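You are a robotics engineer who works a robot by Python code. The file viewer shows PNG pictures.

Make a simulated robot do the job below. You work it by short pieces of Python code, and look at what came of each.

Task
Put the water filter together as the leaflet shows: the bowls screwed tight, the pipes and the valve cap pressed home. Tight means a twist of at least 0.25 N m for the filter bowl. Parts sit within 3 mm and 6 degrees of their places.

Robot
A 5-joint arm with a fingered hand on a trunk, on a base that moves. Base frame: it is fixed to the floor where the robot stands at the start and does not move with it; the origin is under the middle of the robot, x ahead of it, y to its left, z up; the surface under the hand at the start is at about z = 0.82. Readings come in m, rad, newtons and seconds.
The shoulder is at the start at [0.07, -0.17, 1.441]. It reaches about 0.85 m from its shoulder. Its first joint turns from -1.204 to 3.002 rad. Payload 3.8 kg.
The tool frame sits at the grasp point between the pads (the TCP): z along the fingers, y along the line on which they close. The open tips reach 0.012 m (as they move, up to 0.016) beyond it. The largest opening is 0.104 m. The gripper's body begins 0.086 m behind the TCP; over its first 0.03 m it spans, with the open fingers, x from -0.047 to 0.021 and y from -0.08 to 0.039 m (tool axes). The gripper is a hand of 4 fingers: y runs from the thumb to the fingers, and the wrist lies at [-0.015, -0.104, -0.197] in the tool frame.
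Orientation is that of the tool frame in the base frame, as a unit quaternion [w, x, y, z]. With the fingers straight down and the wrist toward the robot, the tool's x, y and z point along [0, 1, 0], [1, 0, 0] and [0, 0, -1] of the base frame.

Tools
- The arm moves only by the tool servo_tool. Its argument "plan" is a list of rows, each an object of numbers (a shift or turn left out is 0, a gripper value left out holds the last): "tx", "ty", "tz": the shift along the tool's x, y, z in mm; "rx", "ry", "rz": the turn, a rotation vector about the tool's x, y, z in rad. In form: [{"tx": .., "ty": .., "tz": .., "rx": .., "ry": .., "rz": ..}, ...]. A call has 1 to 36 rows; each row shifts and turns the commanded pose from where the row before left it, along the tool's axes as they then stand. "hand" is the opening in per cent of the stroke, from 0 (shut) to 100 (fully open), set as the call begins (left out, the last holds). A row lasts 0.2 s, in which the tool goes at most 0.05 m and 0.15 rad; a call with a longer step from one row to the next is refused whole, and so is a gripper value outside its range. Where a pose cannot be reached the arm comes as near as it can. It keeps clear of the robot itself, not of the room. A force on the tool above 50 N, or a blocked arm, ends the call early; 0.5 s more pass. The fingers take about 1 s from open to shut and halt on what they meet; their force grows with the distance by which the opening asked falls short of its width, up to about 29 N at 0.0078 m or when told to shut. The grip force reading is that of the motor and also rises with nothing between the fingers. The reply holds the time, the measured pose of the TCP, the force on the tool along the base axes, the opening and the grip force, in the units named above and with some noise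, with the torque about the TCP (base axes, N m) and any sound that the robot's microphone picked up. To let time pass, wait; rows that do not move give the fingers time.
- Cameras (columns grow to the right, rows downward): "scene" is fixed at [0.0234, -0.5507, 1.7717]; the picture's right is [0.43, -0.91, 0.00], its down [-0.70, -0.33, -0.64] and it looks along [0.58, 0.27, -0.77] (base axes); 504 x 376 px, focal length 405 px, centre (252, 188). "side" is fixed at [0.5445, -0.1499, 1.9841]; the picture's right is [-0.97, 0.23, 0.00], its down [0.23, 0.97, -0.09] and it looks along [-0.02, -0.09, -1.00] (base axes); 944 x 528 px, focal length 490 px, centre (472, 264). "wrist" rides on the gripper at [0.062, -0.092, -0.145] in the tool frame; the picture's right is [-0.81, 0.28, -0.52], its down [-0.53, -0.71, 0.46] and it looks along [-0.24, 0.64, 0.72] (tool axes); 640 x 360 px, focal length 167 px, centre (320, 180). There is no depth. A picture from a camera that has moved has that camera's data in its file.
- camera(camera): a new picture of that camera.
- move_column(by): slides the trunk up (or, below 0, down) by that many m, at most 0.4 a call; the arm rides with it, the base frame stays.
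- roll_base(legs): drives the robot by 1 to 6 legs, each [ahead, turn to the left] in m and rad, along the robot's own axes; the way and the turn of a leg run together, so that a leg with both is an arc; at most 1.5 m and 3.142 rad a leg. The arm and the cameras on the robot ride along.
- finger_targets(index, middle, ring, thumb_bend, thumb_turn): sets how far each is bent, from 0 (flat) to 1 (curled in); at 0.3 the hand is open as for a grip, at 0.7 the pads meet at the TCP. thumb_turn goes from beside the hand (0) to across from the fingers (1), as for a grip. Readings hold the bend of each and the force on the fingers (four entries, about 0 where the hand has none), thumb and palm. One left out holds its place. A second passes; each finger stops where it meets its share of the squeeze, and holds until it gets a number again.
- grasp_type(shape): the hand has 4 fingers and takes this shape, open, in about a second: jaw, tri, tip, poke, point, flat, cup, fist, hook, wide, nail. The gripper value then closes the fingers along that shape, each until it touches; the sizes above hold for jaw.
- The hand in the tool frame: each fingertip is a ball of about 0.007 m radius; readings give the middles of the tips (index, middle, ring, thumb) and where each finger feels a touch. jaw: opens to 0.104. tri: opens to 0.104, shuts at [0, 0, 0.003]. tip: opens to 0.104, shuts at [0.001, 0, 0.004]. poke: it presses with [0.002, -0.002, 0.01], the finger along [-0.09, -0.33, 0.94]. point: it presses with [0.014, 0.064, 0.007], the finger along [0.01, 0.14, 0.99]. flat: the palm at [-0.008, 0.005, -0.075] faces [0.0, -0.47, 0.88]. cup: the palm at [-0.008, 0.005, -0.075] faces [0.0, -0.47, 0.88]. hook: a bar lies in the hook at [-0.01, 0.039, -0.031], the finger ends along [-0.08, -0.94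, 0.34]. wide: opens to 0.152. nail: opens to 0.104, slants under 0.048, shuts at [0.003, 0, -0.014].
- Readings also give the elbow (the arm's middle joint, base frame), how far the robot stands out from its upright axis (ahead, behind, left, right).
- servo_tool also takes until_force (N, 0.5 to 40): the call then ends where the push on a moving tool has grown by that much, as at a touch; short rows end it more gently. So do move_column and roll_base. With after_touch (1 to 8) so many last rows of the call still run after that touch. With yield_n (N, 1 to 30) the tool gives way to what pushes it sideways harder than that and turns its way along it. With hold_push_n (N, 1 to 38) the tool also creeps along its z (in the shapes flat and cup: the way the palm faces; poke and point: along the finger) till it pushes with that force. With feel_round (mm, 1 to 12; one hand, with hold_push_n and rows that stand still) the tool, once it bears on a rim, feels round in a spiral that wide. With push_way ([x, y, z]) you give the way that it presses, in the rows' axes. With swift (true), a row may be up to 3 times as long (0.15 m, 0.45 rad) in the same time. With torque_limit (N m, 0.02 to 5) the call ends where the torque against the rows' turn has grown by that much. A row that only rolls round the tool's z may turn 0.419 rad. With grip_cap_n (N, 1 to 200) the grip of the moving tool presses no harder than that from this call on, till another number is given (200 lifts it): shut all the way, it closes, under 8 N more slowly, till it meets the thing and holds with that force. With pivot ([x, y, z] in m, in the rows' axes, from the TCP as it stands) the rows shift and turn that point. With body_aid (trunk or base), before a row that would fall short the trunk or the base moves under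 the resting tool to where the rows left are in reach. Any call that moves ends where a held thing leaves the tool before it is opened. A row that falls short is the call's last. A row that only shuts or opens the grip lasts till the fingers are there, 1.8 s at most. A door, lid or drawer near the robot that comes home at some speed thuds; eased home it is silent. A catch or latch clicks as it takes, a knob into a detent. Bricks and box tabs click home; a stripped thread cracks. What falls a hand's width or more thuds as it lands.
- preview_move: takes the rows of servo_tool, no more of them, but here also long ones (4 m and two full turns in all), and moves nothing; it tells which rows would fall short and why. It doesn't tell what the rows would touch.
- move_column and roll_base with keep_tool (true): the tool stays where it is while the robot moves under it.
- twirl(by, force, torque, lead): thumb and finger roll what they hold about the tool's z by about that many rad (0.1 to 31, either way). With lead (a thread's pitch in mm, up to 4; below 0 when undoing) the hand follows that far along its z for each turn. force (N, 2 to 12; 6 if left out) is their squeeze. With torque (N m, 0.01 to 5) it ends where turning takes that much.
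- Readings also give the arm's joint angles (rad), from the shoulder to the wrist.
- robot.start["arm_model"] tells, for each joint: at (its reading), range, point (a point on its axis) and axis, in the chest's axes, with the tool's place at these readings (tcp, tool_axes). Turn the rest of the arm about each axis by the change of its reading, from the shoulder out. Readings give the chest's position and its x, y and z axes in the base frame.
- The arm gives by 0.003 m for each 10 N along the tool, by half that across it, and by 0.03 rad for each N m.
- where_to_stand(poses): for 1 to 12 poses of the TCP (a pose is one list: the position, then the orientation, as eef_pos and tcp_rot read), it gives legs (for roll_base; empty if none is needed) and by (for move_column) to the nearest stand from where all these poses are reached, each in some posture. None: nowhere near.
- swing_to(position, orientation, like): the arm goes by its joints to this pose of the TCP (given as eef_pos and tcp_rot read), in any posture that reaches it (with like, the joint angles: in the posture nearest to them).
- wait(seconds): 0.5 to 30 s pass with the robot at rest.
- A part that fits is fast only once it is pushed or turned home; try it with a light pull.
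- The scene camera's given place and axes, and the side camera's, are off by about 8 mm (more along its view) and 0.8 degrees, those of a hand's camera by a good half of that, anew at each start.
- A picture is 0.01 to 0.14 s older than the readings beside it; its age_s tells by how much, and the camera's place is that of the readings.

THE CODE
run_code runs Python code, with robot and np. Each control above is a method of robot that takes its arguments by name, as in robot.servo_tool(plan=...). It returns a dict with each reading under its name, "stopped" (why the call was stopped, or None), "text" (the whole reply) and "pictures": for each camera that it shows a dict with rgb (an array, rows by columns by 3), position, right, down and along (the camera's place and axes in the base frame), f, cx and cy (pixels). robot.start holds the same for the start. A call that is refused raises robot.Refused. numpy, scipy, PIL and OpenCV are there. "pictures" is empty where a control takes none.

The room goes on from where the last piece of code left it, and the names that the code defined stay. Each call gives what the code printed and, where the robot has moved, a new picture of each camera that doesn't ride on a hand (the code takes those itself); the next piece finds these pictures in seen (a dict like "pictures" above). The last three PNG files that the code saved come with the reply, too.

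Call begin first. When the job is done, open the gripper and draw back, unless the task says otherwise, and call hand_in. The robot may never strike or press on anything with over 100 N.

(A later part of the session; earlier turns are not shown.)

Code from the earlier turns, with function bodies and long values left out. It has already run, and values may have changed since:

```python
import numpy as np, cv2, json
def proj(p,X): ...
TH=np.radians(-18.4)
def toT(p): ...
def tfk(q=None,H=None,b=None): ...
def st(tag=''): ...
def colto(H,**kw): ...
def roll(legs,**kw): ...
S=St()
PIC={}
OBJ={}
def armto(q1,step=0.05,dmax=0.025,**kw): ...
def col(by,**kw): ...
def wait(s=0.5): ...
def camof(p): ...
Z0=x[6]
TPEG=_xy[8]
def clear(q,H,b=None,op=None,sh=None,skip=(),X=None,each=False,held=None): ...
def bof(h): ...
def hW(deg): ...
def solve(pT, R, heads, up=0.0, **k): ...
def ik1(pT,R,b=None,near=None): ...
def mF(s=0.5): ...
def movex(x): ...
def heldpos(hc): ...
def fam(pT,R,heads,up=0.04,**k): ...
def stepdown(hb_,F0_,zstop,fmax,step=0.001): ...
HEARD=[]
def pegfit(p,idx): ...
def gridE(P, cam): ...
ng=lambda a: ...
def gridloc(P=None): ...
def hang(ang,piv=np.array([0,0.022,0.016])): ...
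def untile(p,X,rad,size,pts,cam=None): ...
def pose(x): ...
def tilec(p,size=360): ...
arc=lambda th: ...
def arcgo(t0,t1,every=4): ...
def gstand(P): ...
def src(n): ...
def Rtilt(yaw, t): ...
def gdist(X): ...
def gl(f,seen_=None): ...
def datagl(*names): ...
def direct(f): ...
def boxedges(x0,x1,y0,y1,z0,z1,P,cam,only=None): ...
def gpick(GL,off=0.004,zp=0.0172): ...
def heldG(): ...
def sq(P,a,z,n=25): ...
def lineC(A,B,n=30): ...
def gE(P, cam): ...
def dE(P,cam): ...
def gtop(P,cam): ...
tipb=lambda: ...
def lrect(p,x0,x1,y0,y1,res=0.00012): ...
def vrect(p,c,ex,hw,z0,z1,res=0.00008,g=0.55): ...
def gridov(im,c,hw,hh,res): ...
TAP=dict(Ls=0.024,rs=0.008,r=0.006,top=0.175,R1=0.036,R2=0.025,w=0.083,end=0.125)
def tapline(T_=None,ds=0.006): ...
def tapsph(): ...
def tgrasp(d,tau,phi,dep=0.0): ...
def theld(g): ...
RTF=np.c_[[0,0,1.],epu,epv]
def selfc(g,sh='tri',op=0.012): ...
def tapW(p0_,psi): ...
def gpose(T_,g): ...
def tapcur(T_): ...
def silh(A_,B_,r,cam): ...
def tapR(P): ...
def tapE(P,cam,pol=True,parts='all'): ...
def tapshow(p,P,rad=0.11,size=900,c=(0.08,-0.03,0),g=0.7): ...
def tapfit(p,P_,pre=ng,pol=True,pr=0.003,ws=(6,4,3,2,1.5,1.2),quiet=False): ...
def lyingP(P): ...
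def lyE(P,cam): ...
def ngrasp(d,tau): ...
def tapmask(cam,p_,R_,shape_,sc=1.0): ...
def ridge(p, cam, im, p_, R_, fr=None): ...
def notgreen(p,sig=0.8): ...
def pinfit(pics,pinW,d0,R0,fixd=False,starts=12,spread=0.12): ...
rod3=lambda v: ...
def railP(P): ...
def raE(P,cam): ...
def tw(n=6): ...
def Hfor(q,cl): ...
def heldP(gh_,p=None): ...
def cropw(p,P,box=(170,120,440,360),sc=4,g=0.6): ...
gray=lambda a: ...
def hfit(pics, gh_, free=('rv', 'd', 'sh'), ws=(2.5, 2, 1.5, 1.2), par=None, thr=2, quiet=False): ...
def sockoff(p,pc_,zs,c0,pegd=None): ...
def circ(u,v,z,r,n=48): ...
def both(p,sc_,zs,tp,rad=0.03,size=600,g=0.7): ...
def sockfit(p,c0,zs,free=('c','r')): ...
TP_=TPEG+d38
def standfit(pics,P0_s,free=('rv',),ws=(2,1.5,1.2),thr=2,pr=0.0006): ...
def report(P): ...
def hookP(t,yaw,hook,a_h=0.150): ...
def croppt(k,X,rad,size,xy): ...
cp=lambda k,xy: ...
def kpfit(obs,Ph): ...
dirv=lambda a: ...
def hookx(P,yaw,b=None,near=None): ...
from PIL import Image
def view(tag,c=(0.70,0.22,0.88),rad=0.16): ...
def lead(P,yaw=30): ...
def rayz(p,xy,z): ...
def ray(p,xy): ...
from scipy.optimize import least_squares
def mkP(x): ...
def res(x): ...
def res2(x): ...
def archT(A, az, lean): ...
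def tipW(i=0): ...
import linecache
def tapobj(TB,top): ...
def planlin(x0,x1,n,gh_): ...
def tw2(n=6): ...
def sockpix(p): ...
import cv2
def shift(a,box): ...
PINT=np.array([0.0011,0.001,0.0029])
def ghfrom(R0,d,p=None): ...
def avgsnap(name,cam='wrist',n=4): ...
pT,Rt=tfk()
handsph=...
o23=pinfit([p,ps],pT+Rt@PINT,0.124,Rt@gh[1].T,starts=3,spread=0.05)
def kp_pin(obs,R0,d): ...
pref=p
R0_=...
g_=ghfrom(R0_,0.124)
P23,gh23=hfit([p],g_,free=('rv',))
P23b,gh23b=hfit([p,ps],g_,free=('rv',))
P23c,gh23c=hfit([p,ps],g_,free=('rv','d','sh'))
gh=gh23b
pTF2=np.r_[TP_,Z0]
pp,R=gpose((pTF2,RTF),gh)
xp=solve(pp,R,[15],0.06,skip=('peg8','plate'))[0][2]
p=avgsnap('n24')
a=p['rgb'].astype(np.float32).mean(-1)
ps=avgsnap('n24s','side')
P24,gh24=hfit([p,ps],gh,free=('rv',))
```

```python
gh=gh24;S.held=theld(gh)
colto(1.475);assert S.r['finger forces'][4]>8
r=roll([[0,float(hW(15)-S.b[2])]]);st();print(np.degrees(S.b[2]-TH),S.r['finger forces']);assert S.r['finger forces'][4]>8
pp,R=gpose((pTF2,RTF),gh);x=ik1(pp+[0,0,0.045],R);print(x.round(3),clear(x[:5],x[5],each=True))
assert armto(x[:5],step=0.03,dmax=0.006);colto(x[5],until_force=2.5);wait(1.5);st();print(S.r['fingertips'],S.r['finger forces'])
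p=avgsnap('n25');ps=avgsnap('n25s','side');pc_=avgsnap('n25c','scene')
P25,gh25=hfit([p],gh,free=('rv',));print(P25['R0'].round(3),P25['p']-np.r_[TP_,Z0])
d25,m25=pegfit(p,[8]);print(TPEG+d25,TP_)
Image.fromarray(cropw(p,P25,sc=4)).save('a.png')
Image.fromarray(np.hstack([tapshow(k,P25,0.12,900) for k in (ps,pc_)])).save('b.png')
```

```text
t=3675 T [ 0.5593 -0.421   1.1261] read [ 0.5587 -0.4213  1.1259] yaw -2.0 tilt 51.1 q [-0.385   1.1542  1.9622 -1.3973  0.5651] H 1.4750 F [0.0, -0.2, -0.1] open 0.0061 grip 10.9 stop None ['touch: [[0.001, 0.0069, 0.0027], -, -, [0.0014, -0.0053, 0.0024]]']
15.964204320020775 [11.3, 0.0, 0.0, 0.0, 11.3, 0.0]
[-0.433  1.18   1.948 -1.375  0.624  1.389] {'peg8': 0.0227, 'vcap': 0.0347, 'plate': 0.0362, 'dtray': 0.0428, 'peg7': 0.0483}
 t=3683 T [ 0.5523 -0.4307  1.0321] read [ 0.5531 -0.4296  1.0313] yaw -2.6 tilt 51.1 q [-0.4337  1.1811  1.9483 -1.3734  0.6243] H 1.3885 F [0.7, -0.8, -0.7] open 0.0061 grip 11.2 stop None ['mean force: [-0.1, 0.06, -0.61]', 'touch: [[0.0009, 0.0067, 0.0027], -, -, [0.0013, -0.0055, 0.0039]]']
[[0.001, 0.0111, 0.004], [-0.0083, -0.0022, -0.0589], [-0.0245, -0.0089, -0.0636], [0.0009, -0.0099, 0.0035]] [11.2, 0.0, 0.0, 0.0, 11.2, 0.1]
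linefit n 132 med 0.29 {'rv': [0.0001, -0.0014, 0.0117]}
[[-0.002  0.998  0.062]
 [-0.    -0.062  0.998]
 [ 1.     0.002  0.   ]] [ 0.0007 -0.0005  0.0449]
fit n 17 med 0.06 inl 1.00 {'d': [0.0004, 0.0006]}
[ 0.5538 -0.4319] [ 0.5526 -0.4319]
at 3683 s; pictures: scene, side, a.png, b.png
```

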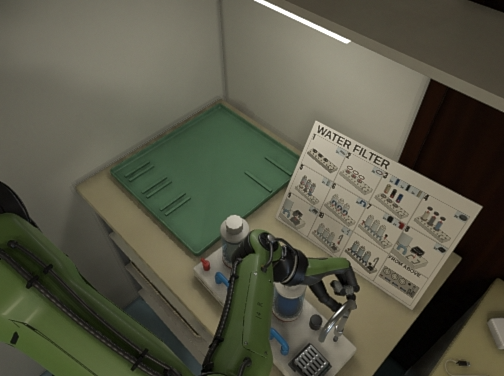

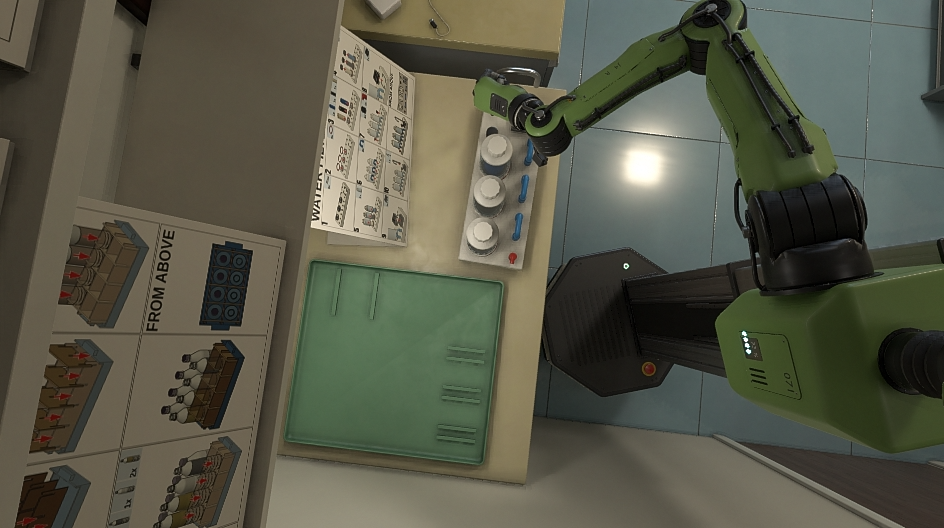

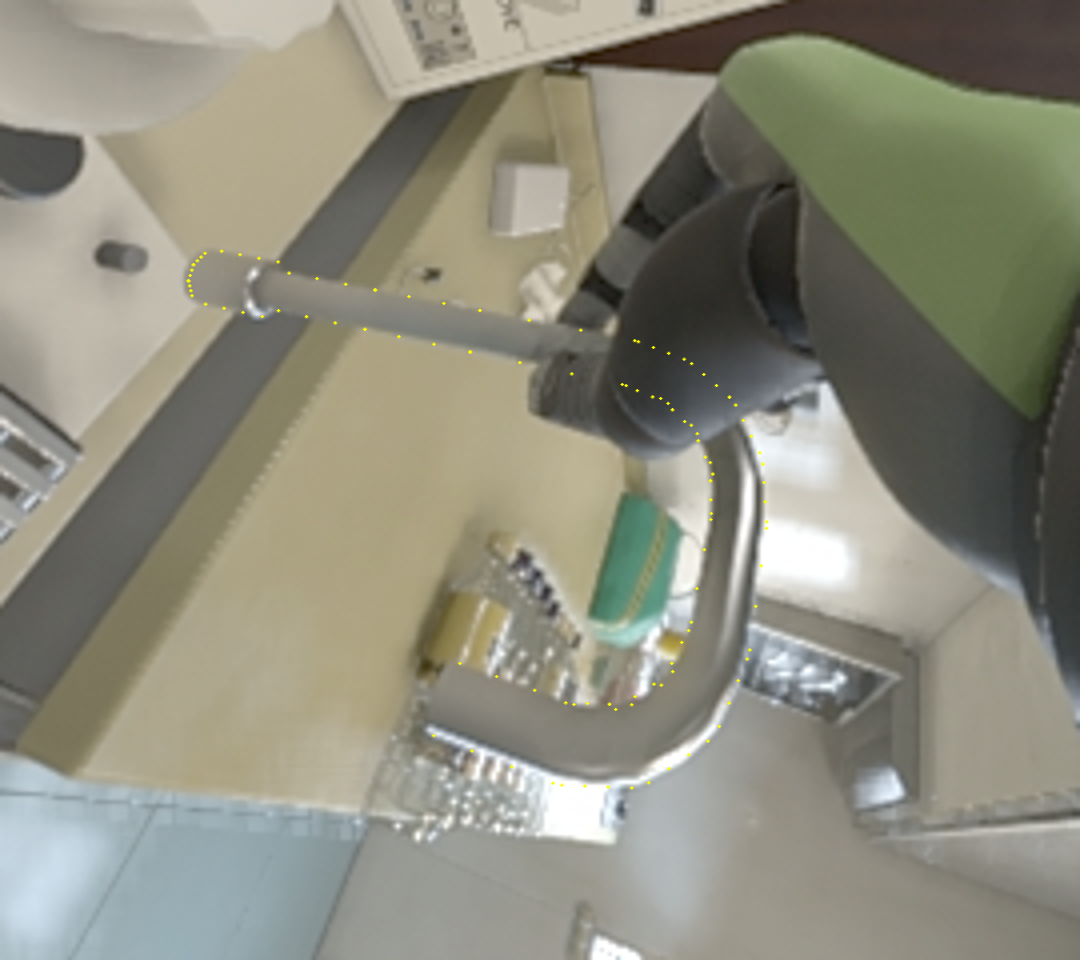

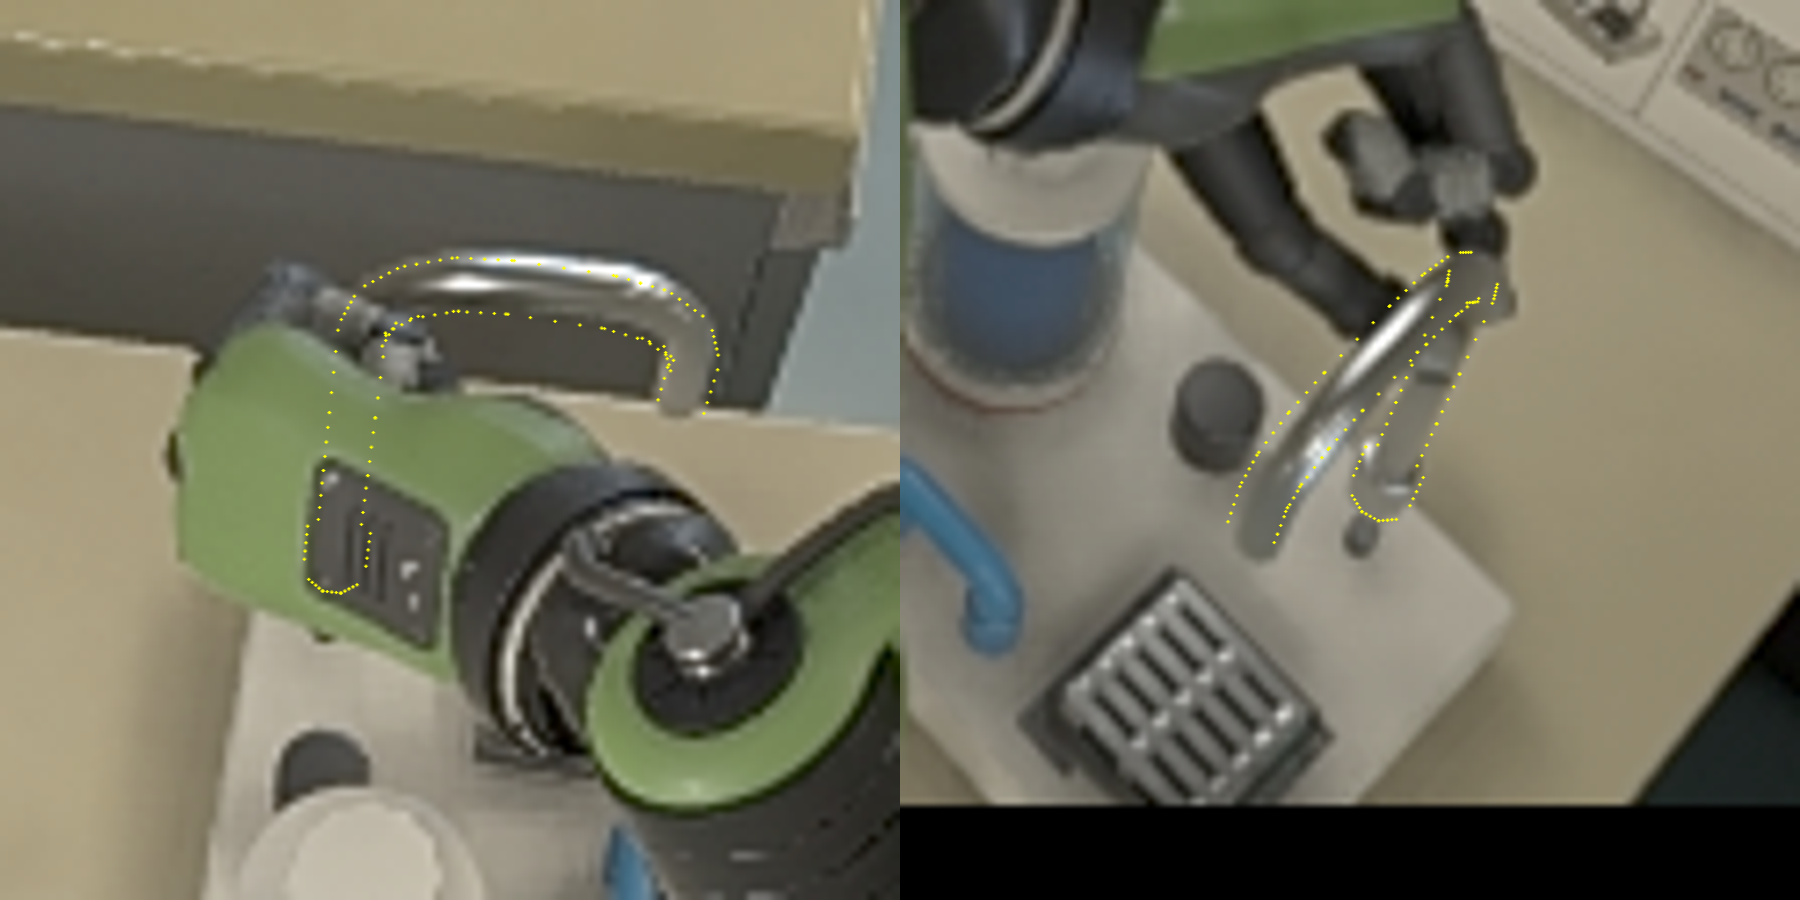

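```python
TPn=TPEG+d25
col(-0.028,until_force=1.5);wait(1.0);st()
p=avgsnap('n26',n=6);pc_=avgsnap('n26c','scene',8);ps=avgsnap('n26s','side')
P26,gh26=hfit([p],gh25,free=('rv',));print(P26['R0'].round(3),P26['p']-np.r_[TPn,Z0])
zs=P26['p'][2]-Z0
oS=sockfit(p,P26['p'][:2],zs,free=('c',));print('socket - peg (wrist)',oS['c']-TPn)
oS0=sockfit(PIC['n25'],P25['p'][:2],P25['p'][2]-Z0,free=('c',));print('socket - peg (wrist, higher)',oS0['c']-TPn)
Image.fromarray(np.hstack([both(p,oS['c'],zs,TPn,0.03),both(pc_,oS['c'],zs,TPn,0.04),both(PIC['n25c'],oS0['c'],P25['p'][2]-Z0,TPn,0.05)])).save('a.png')
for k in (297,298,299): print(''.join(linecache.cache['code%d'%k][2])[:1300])
```

```text
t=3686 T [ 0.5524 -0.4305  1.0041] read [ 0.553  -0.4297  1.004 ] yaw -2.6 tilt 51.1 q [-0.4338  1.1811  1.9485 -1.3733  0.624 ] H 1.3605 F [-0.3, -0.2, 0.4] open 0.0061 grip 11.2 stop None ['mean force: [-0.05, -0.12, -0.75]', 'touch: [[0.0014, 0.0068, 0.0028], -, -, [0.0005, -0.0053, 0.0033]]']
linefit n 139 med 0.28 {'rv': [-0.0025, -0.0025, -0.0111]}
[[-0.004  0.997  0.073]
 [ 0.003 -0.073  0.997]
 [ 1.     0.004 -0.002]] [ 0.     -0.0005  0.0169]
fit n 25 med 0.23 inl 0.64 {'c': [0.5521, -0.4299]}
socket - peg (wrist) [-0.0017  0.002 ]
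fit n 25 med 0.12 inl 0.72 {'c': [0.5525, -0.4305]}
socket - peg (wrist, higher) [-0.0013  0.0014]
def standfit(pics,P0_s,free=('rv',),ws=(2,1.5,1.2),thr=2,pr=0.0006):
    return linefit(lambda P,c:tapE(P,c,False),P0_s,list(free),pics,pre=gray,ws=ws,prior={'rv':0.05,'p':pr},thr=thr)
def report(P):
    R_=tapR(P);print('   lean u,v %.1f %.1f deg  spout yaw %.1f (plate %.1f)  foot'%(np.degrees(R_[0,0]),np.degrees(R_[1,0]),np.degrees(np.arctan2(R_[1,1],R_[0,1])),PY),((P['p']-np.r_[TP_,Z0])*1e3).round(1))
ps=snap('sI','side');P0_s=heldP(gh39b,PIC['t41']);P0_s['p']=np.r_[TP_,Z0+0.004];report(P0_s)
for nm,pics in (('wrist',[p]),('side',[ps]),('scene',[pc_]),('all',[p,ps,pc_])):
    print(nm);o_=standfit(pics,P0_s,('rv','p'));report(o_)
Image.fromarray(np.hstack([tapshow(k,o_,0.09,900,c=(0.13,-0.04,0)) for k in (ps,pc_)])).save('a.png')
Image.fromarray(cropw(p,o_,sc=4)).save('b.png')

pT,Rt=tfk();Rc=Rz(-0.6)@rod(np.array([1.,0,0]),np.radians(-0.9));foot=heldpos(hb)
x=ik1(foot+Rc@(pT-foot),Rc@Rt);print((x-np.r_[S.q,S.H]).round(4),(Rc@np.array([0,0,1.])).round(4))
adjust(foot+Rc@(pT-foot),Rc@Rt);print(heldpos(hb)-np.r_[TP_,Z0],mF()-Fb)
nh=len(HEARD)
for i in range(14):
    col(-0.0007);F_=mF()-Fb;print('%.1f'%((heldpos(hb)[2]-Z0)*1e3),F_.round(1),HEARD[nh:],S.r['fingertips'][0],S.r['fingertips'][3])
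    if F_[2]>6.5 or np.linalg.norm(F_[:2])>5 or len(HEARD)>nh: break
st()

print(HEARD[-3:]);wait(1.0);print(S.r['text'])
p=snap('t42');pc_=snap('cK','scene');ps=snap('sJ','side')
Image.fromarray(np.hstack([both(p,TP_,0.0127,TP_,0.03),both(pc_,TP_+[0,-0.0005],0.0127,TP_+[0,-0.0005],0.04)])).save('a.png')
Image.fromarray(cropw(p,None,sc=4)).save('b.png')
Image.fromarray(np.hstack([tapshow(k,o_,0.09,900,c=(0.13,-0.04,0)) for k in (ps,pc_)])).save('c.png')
at 3686 s; pictures: scene, side, a.png
```

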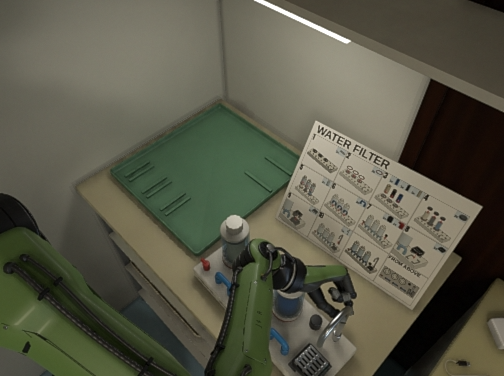

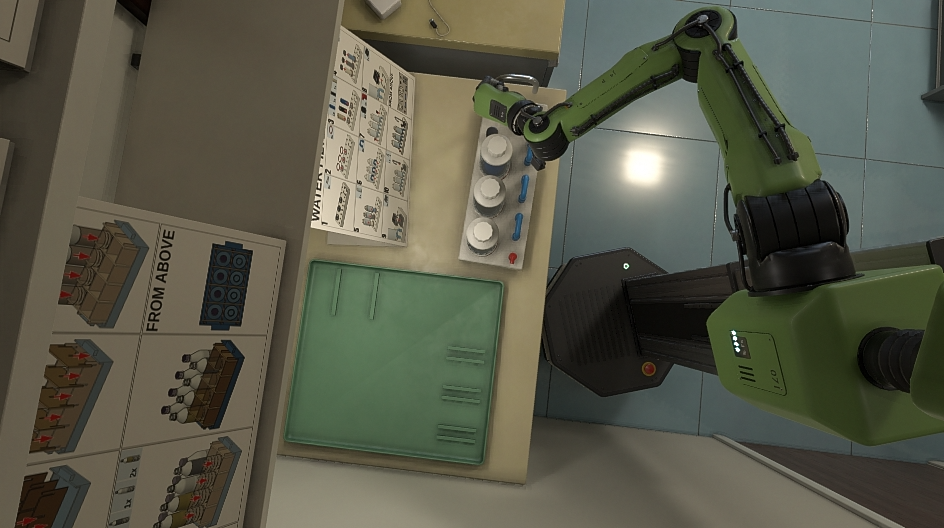

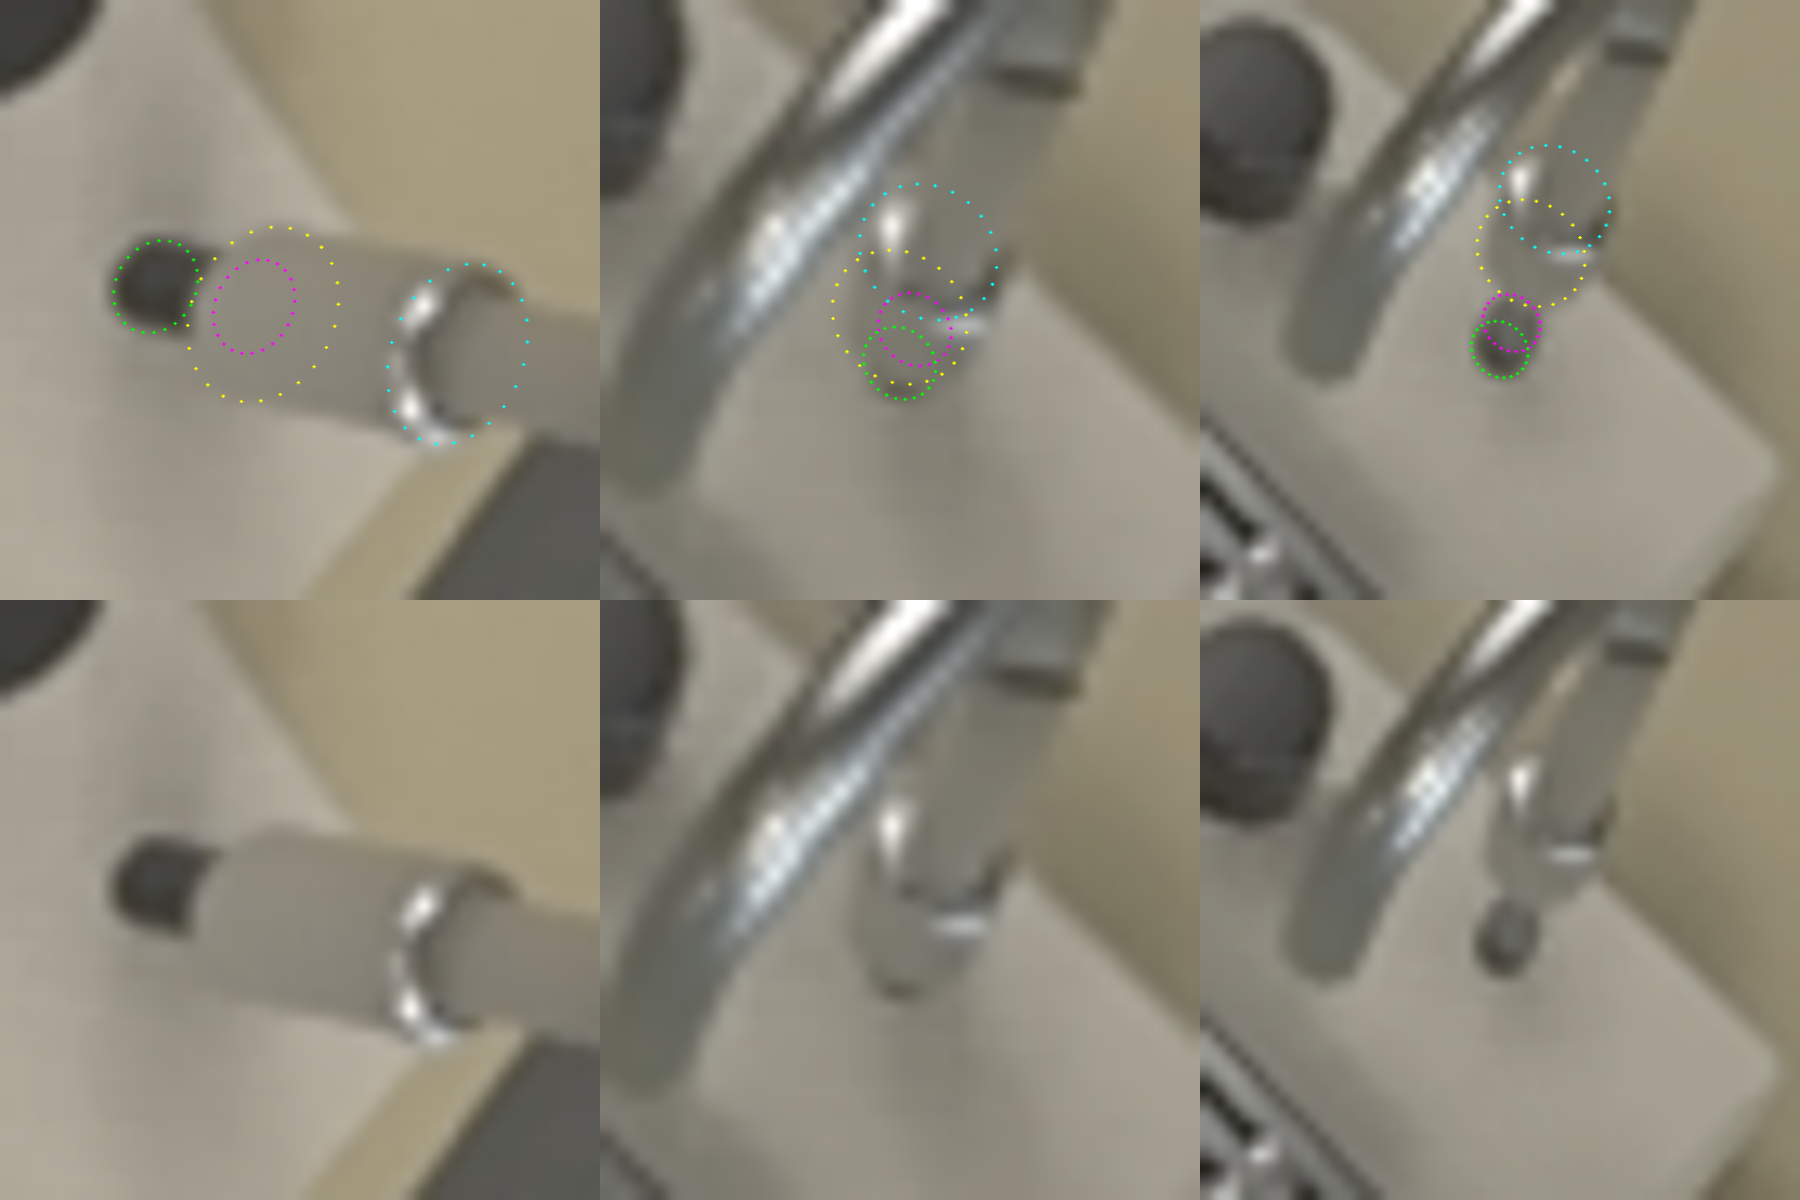

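```python
pT,Rt=tfk();hb=Rt.T@(P26['p']-pT);Fb=mF(2.0);nh=len(HEARD)
F_=stepdown(hb,Fb,0.002,1.5,0.001);st();print(HEARD[nh:],S.r['fingertips'],S.r['finger forces'])
p=avgsnap('n27');pc_=avgsnap('n27c','scene');hp=heldpos(hb);zs=hp[2]-Z0
Image.fromarray(np.hstack([both(p,TPn,zs,TPn,0.03),both(pc_,TPn,zs,TPn,0.04)])).save('a.png')
```

```text
15.9:[0.1, -0.2, 0.3]
14.9:[-0.3, 0.2, 0.2]
14.0:[-0.3, 0.3, -0.0]
13.0:[-0.3, 0.2, 0.4]
12.0:[0.3, -0.0, 0.1]
11.0:[0.3, -0.3, 0.3]
10.0:[-0.4, 0.0, 0.4]
9.1:[0.2, 0.3, -0.2]
8.1:[-0.2, 0.4, 0.3]
7.0:[0.2, 0.0, -0.1]
6.0:[-0.0, 0.1, 0.5]
5.0:[0.2, 0.0, 0.2]
4.0:[0.3, -0.3, -0.0]
3.0:[0.3, -0.2, 0.6]
1.9:[0.7, 0.2, -0.3]
 t=3705 T [ 0.5523 -0.4307  0.9891] read [ 0.5527 -0.4313  0.9883] yaw -2.4 tilt 51.1 q [-0.435   1.1822  1.9487 -1.3717  0.6239] H 1.3455 F [0.9, 0.2, -0.3] open 0.0061 grip 11.2 stop None ['mean force: [0.61, -0.03, -1.26]', 'touch: [[0.0009, 0.0068, 0.0021], -, -, [0.0006, -0.0045, 0.0023]]']
[] [[0.001, 0.0111, 0.004], [-0.0083, -0.0022, -0.0589], [-0.0245, -0.0089, -0.0636], [0.0009, -0.0099, 0.0035]] [11.1, 0.0, 0.0, 0.0, 11.1, 0.0]
at 3705 s; pictures: scene, side, a.png
```

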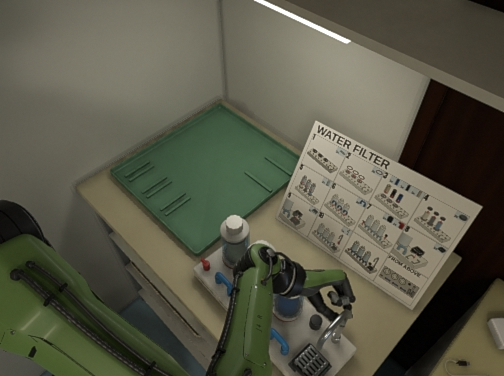

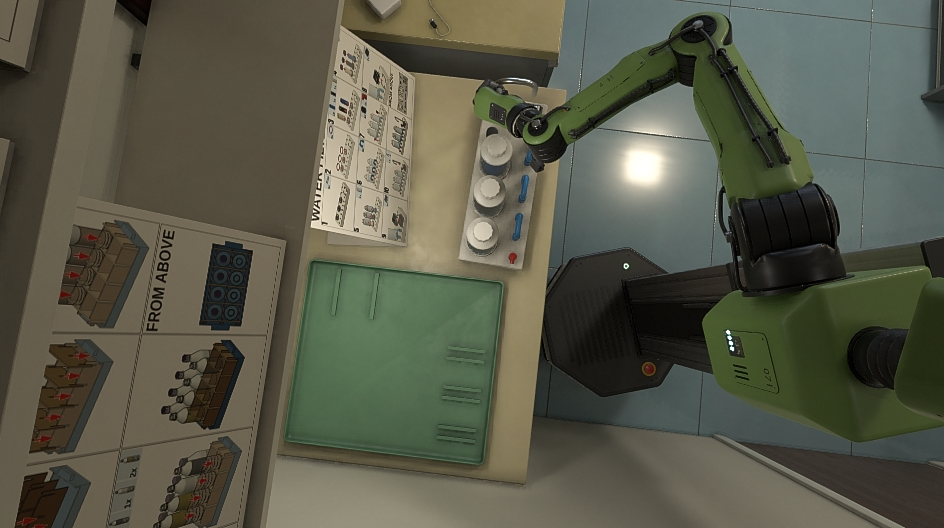

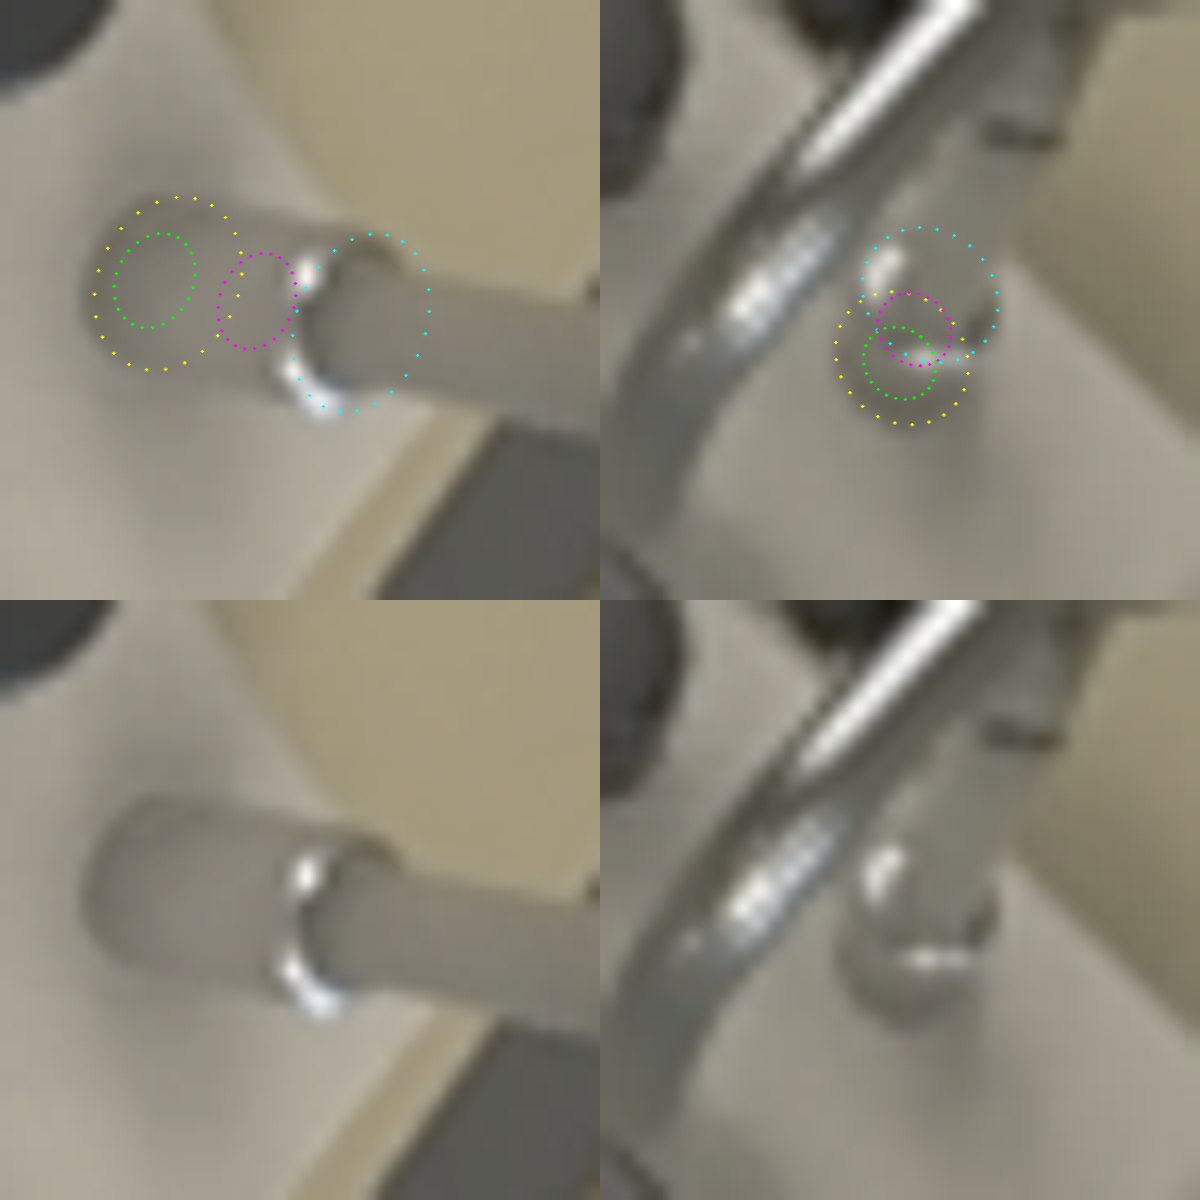

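```python
nh=len(HEARD)
for i in range(14):
    col(-0.0004);F_=mF(0.8)-Fb;print('%.1f'%((heldpos(hb)[2]-Z0)*1e3),F_.round(1),HEARD[nh:],S.r['fingertips'][0],S.r['fingertips'][3],S.r['finger forces'][0],S.r['finger forces'][4])
    if F_[2]>4.6 or np.linalg.norm(F_[:2])>4 or len(HEARD)>nh: break
st()
p=avgsnap('n28');pc_=avgsnap('n28c','scene');ps=avgsnap('n28s','side')
Image.fromarray(np.hstack([both(p,TPn,0,TPn,0.03),both(pc_,TPn,0,TPn,0.04)])).save('a.png')
```

```text
1.6 [0.1 0.  0.4] [] [0.001, 0.0111, 0.004] [0.0009, -0.0099, 0.0035] 11.1 11.2
1.2 [ 0.4 -0.3 -0.2] [] [0.001, 0.0111, 0.004] [0.0009, -0.0099, 0.0035] 11.1 11.1
0.8 [ 0.2 -0.3  0.2] [] [0.001, 0.0111, 0.004] [0.0009, -0.0099, 0.0035] 11.1 11.1
0.4 [0.2 0.3 0.1] [] [0.001, 0.0111, 0.004] [0.0009, -0.0099, 0.0035] 11.0 11.0
0.1 [0.3 0.2 0.1] [] [0.001, 0.0111, 0.004] [0.0009, -0.0099, 0.0035] 11.1 11.2
-0.2 [ 0.2 -0.1  0.5] [] [0.001, 0.0111, 0.004] [0.0009, -0.0099, 0.0035] 11.1 11.2
-0.4 [0.2 0.2 0.4] [] [0.001, 0.0111, 0.004] [0.0009, -0.0099, 0.0035] 11.1 11.2
-0.8 [0.8 0.4 2.9] [] [0.001, 0.0111, 0.004] [0.0009, -0.0099, 0.0035] 11.5 11.2
-1.1 [0.4 0.3 3.2] [] [0.001, 0.0111, 0.004] [0.0009, -0.0099, 0.0035] 11.5 11.2
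-1.5 [0.7 0.4 3.7] [] [0.001, 0.0111, 0.004] [0.0009, -0.0099, 0.0035] 11.6 11.2
  >> heard: snap t=3719
-1.8 [ 1.1 -0.7  4.8] [(3718.8, 'heard: snap')] [0.001, 0.0111, 0.004] [-0.0002, -0.0106, 0.0028] 12.3 11.4
 t=3720 T [ 0.5524 -0.4303  0.9854] read [ 0.5532 -0.4309  0.9857] yaw -2.4 tilt 51.2 q [-0.4346  1.1831  1.9506 -1.3736  0.6237] H 1.3411 F [0.7, -1.0, 3.9] open 0.006 grip 12.5 stop None ['mean force: [0.67, -1.04, 3.81]', 'touch: [[-0.0001, 0.0066, 0.0044], -, -, [0.0008, -0.005, 0.0015]]']
at 3720 s; pictures: scene, side, a.png
```

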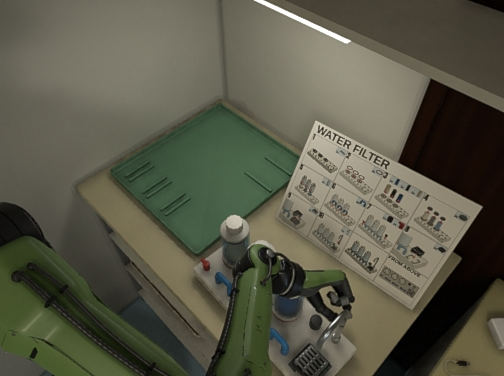

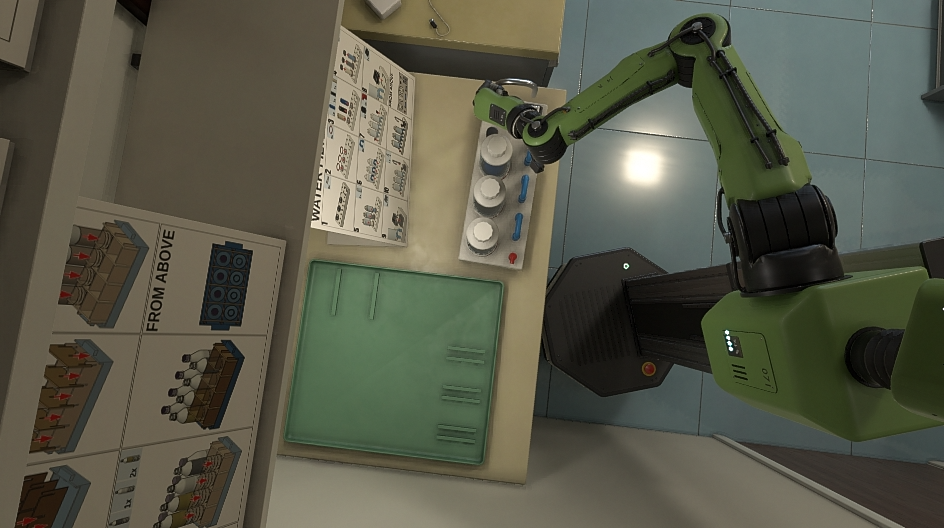

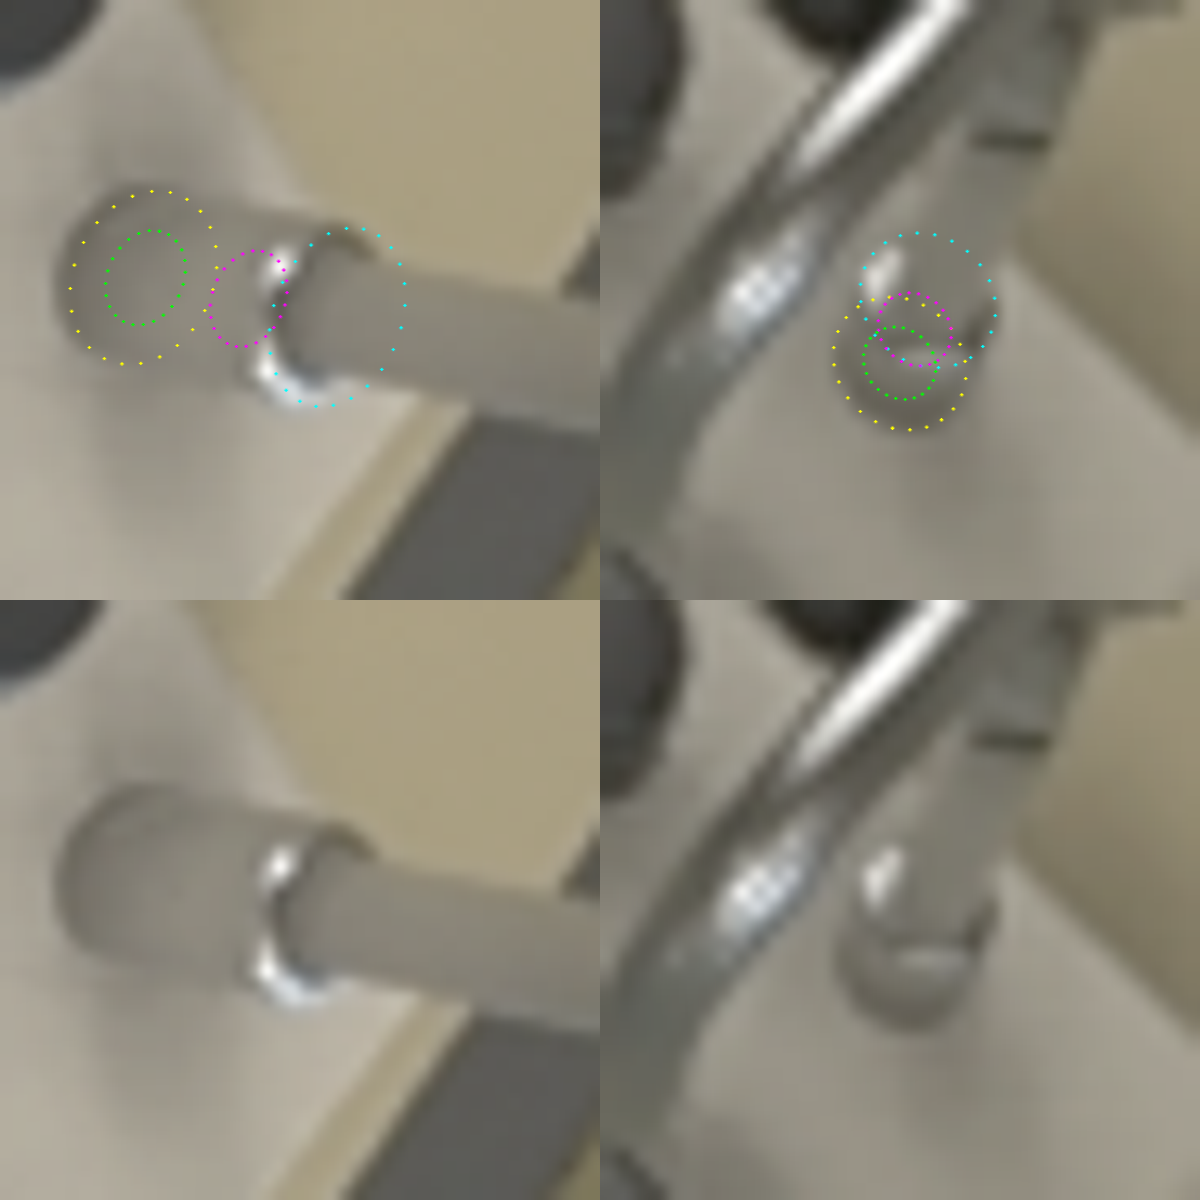

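```python
col(0.0008);print(mF()-Fb)
r=robot.finger_targets(index=0.57,thumb_bend=0.585);print(r['text'].split('joint angles')[0]);wait(0.6);print(mF()-Fb,HEARD[-2:])
S.held=None
TS=(np.r_[TPn,Z0],RTF);XT=tapsph();XT=np.c_[XT[:,:3]@TS[1].T+TS[0],XT[:,3]]
def tapclear(q,H,op=0.03):
    p_,R_=tfk(q,H);hs=handsph(op,'tip');W_=hs[:,:3]@R_.T+p_
    return (np.linalg.norm(W_[:,None]-XT[None,:,:3],axis=2)-hs[:,3][:,None]-XT[None,:,3]).min()
pT,Rt=tfk();x=np.r_[S.q,S.H];OUT=[]
for s in (0.006,0.012,0.02,0.03,0.045,0.06):
    dv=np.array([0,0.9,0.44])*s;x1=ik1(pT+dv,Rt,near=x);OUT.append(x1)
    print(s,x1.round(3),'tap %.4f %.4f'%(tapclear(x[:5],max(x1[5],x[5])),tapclear(x1[:5],x1[5])),clear(x1[:5],x1[5],op=0.03));x=x1
p=avgsnap('n29');Image.fromarray(cropw(p,dict(TAP,p=TS[0],R0=TS[1],rv=np.zeros(3)),sc=4)).save('a.png')
```

```text
[ 0.8188 -0.3389  4.35  ]
time_s: 3721.8
eef_pos: [0.3871, -0.5838, 0.984]
tcp_rot: [0.233, 0.739, 0.518, -0.362]
ft_force: [0.8, -0.7, -0.3]
mean force: [0.13, -0.2, 0.95]
torque: [0.02, 0.01, 0.01]
opening: 0.0311
gripper_force: 0.1
shape: fingers
bend: [0.58, 1.0, 1.0, 0.59, 1.0]
finger forces: [0.1, 0.0, 0.0, 0.1, 0.1, 0.0]
fingertips: [[0.0053, 0.0215, 0.0037], [-0.0083, -0.0022, -0.0589], [-0.0258, -0.0106, -0.0628], [-0.0017, -0.0222, 0.0033]]

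[0.032  0.5376 0.81  ] [(2331.0, 'heard: snap'), (3718.8, 'heard: snap')]
0.006 [-0.422  1.175  1.968 -1.396  0.609  1.341] tap 0.0062 0.0077 (0.0234, 'b2k')
0.012 [-0.408  1.167  1.985 -1.419  0.595  1.34 ] tap 0.0077 0.0092 (0.0243, 'b2k')
0.02 [-0.389  1.156  2.009 -1.45   0.574  1.338] tap 0.0092 0.0127 (0.0253, 'b2k')
0.03 [-0.364  1.142  2.038 -1.49   0.547  1.335] tap 0.0127 0.0190 (0.0247, 'b2k')
0.045 [-0.321  1.119  2.083 -1.553  0.502  1.33 ] tap 0.0190 0.0302 (0.0244, 'b2k')
0.06 [-0.272  1.094  2.128 -1.62   0.451  1.322] tap 0.0302 0.0426 (0.0245, 'b2k')
at 3723 s; pictures: scene, side, a.png
```

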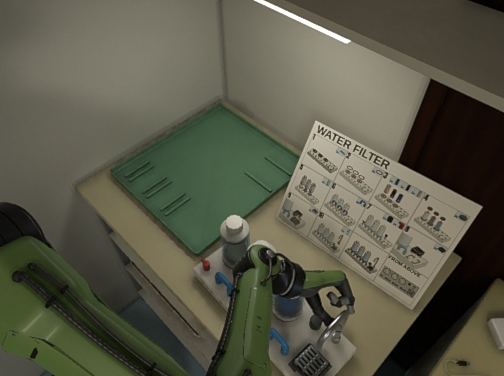

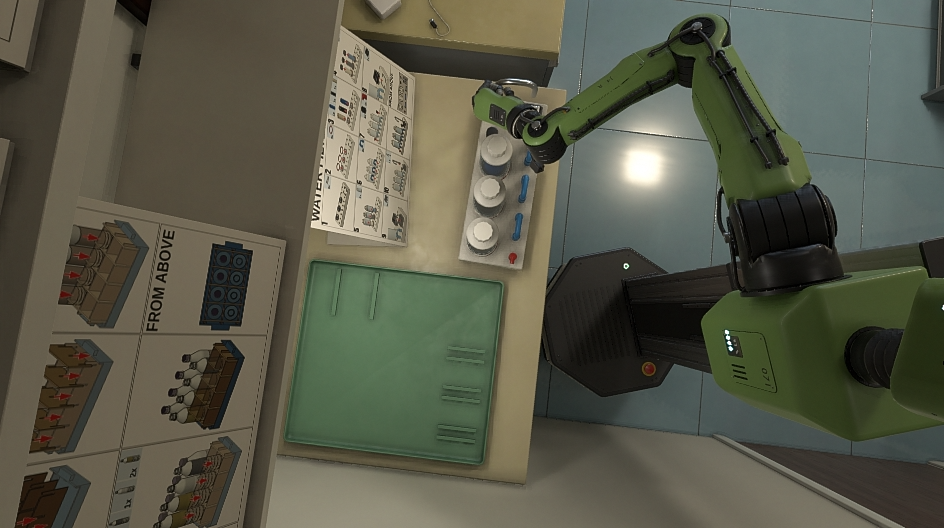

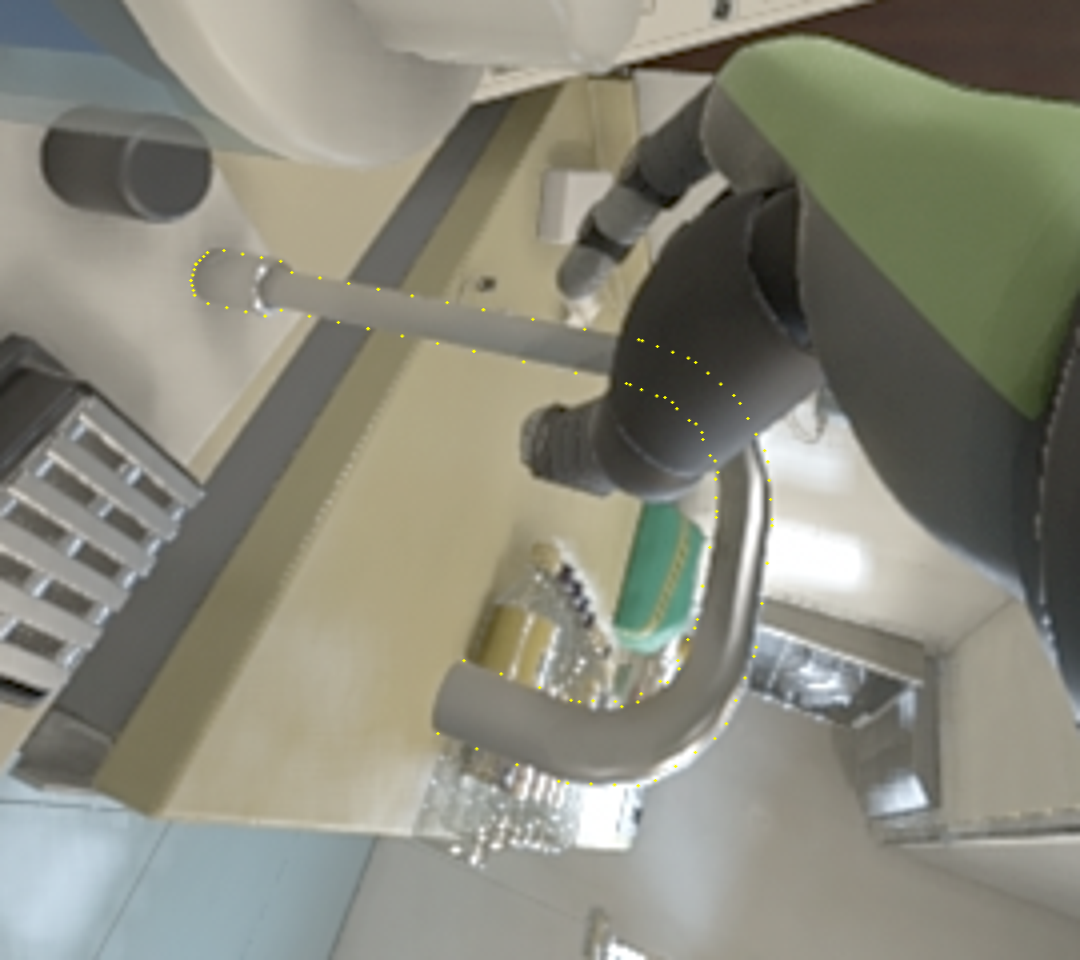

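```python
Fb=mF(1.0)
for x in OUT:
    assert movex(x);F_=toT(S.r['ft_force'])-Fb;print(F_.round(1),S.r['finger forces']);assert max(S.r['finger forces'])<1
p1=avgsnap('n30')
for i in range(0,len(XT),2): OBJ['tap:%d'%i]=[XT[i,0],XT[i,1],0.010,0.86 if XT[i,0]>0.54 else XT[i,2]-0.01,XT[i,2]+0.009]
print([ (round(H_,2),clear(S.q,H_,op=0.03)) for H_ in np.arange(S.H,1.47,0.03)])
colto(1.46,until_force=4);st();print(HEARD[-2:])
p2=avgsnap('n31');ps=avgsnap('n31s','side');pc_=avgsnap('n31c','scene')
P0_s=dict(TAP,p=TS[0],R0=TS[1],rv=np.zeros(3))
for nm,pics in (('wrist',[PIC['n29'],p1,p2]),('side',[ps]),('scene',[pc_]),('all',[PIC['n29'],p1,p2,ps,pc_])):
    print(nm);o_=standfit(pics,P0_s,('rv','p'));report(o_)
Image.fromarray(np.hstack([tapshow(k,P0_s,0.12,640) for k in (p2,ps,pc_)])).save('a.png')
```

```text
[-1.  -0.  -0.2] [0.0, 0.0, 0.1, 0.1, 0.1, 0.0]
[ 0.6 -0.7 -0.2] [0.1, 0.1, 0.0, 0.0, 0.0, 0.0]
[-0.4  0.2 -0.2] [0.0, 0.1, 0.0, 0.0, 0.0, 0.0]
[-0.1 -0.4  0.1] [0.0, 0.0, 0.0, 0.0, 0.1, 0.0]
[-0.6  0.1  0. ] [0.1, 0.1, 0.1, 0.0, 0.0, 0.1]
[-0.2  0.   0.3] [0.0, 0.1, 0.0, 0.0, 0.1, 0.0]
[(np.float64(1.32), (0.0248, 'b2k')), (np.float64(1.35), (0.0347, 'tap:32')), (np.float64(1.38), (0.0428, 'tap:32')), (np.float64(1.41), (0.0638, 'tap:32')), (np.float64(1.44), (0.0897, 'tap:32'))]
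 t=3742 T [ 0.5522 -0.3769  1.1503] read [ 0.5511 -0.3771  1.1504] yaw -2.4 tilt 51.2 q [-0.2735  1.095   2.1288 -1.6199  0.4527] H 1.4600 F [-0.1, 0.1, -0.1] open 0.0336 grip 0.1 stop None 
[(2331.0, 'heard: snap'), (3718.8, 'heard: snap')]
wrist
linefit n 339 med 0.31 {'rv': [-0.0667, -0.0336, 0.0708], 'p': [0.5593, -0.4407, 0.862]}
   lean u,v -2.1 3.7 deg  spout yaw -0.3 (plate -4.4)  foot [ 6.7 -8.8  1.5]
side
linefit n 37 med 0.21 {'rv': [0.0047, 0.0023, 0.0388], 'p': [0.5537, -0.4319, 0.8605]}
   lean u,v 0.1 -0.3 deg  spout yaw -2.2 (plate -4.4)  foot [ 1.1 -0.  -0. ]
scene
linefit n 32 med 0.12 {'rv': [-0.0027, 0.0035, 0.0541], 'p': [0.5538, -0.432, 0.8605]}
   lean u,v 0.2 0.2 deg  spout yaw -1.3 (plate -4.4)  foot [ 1.2 -0.1 -0. ]
all
linefit n 422 med 0.35 {'rv': [-0.0076, -0.0066, 0.0544], 'p': [0.5552, -0.4325, 0.8599]}
   lean u,v -0.4 0.4 deg  spout yaw -1.3 (plate -4.4)  foot [ 2.6 -0.6 -0.6]
at 3742 s; pictures: scene, side, a.png
```

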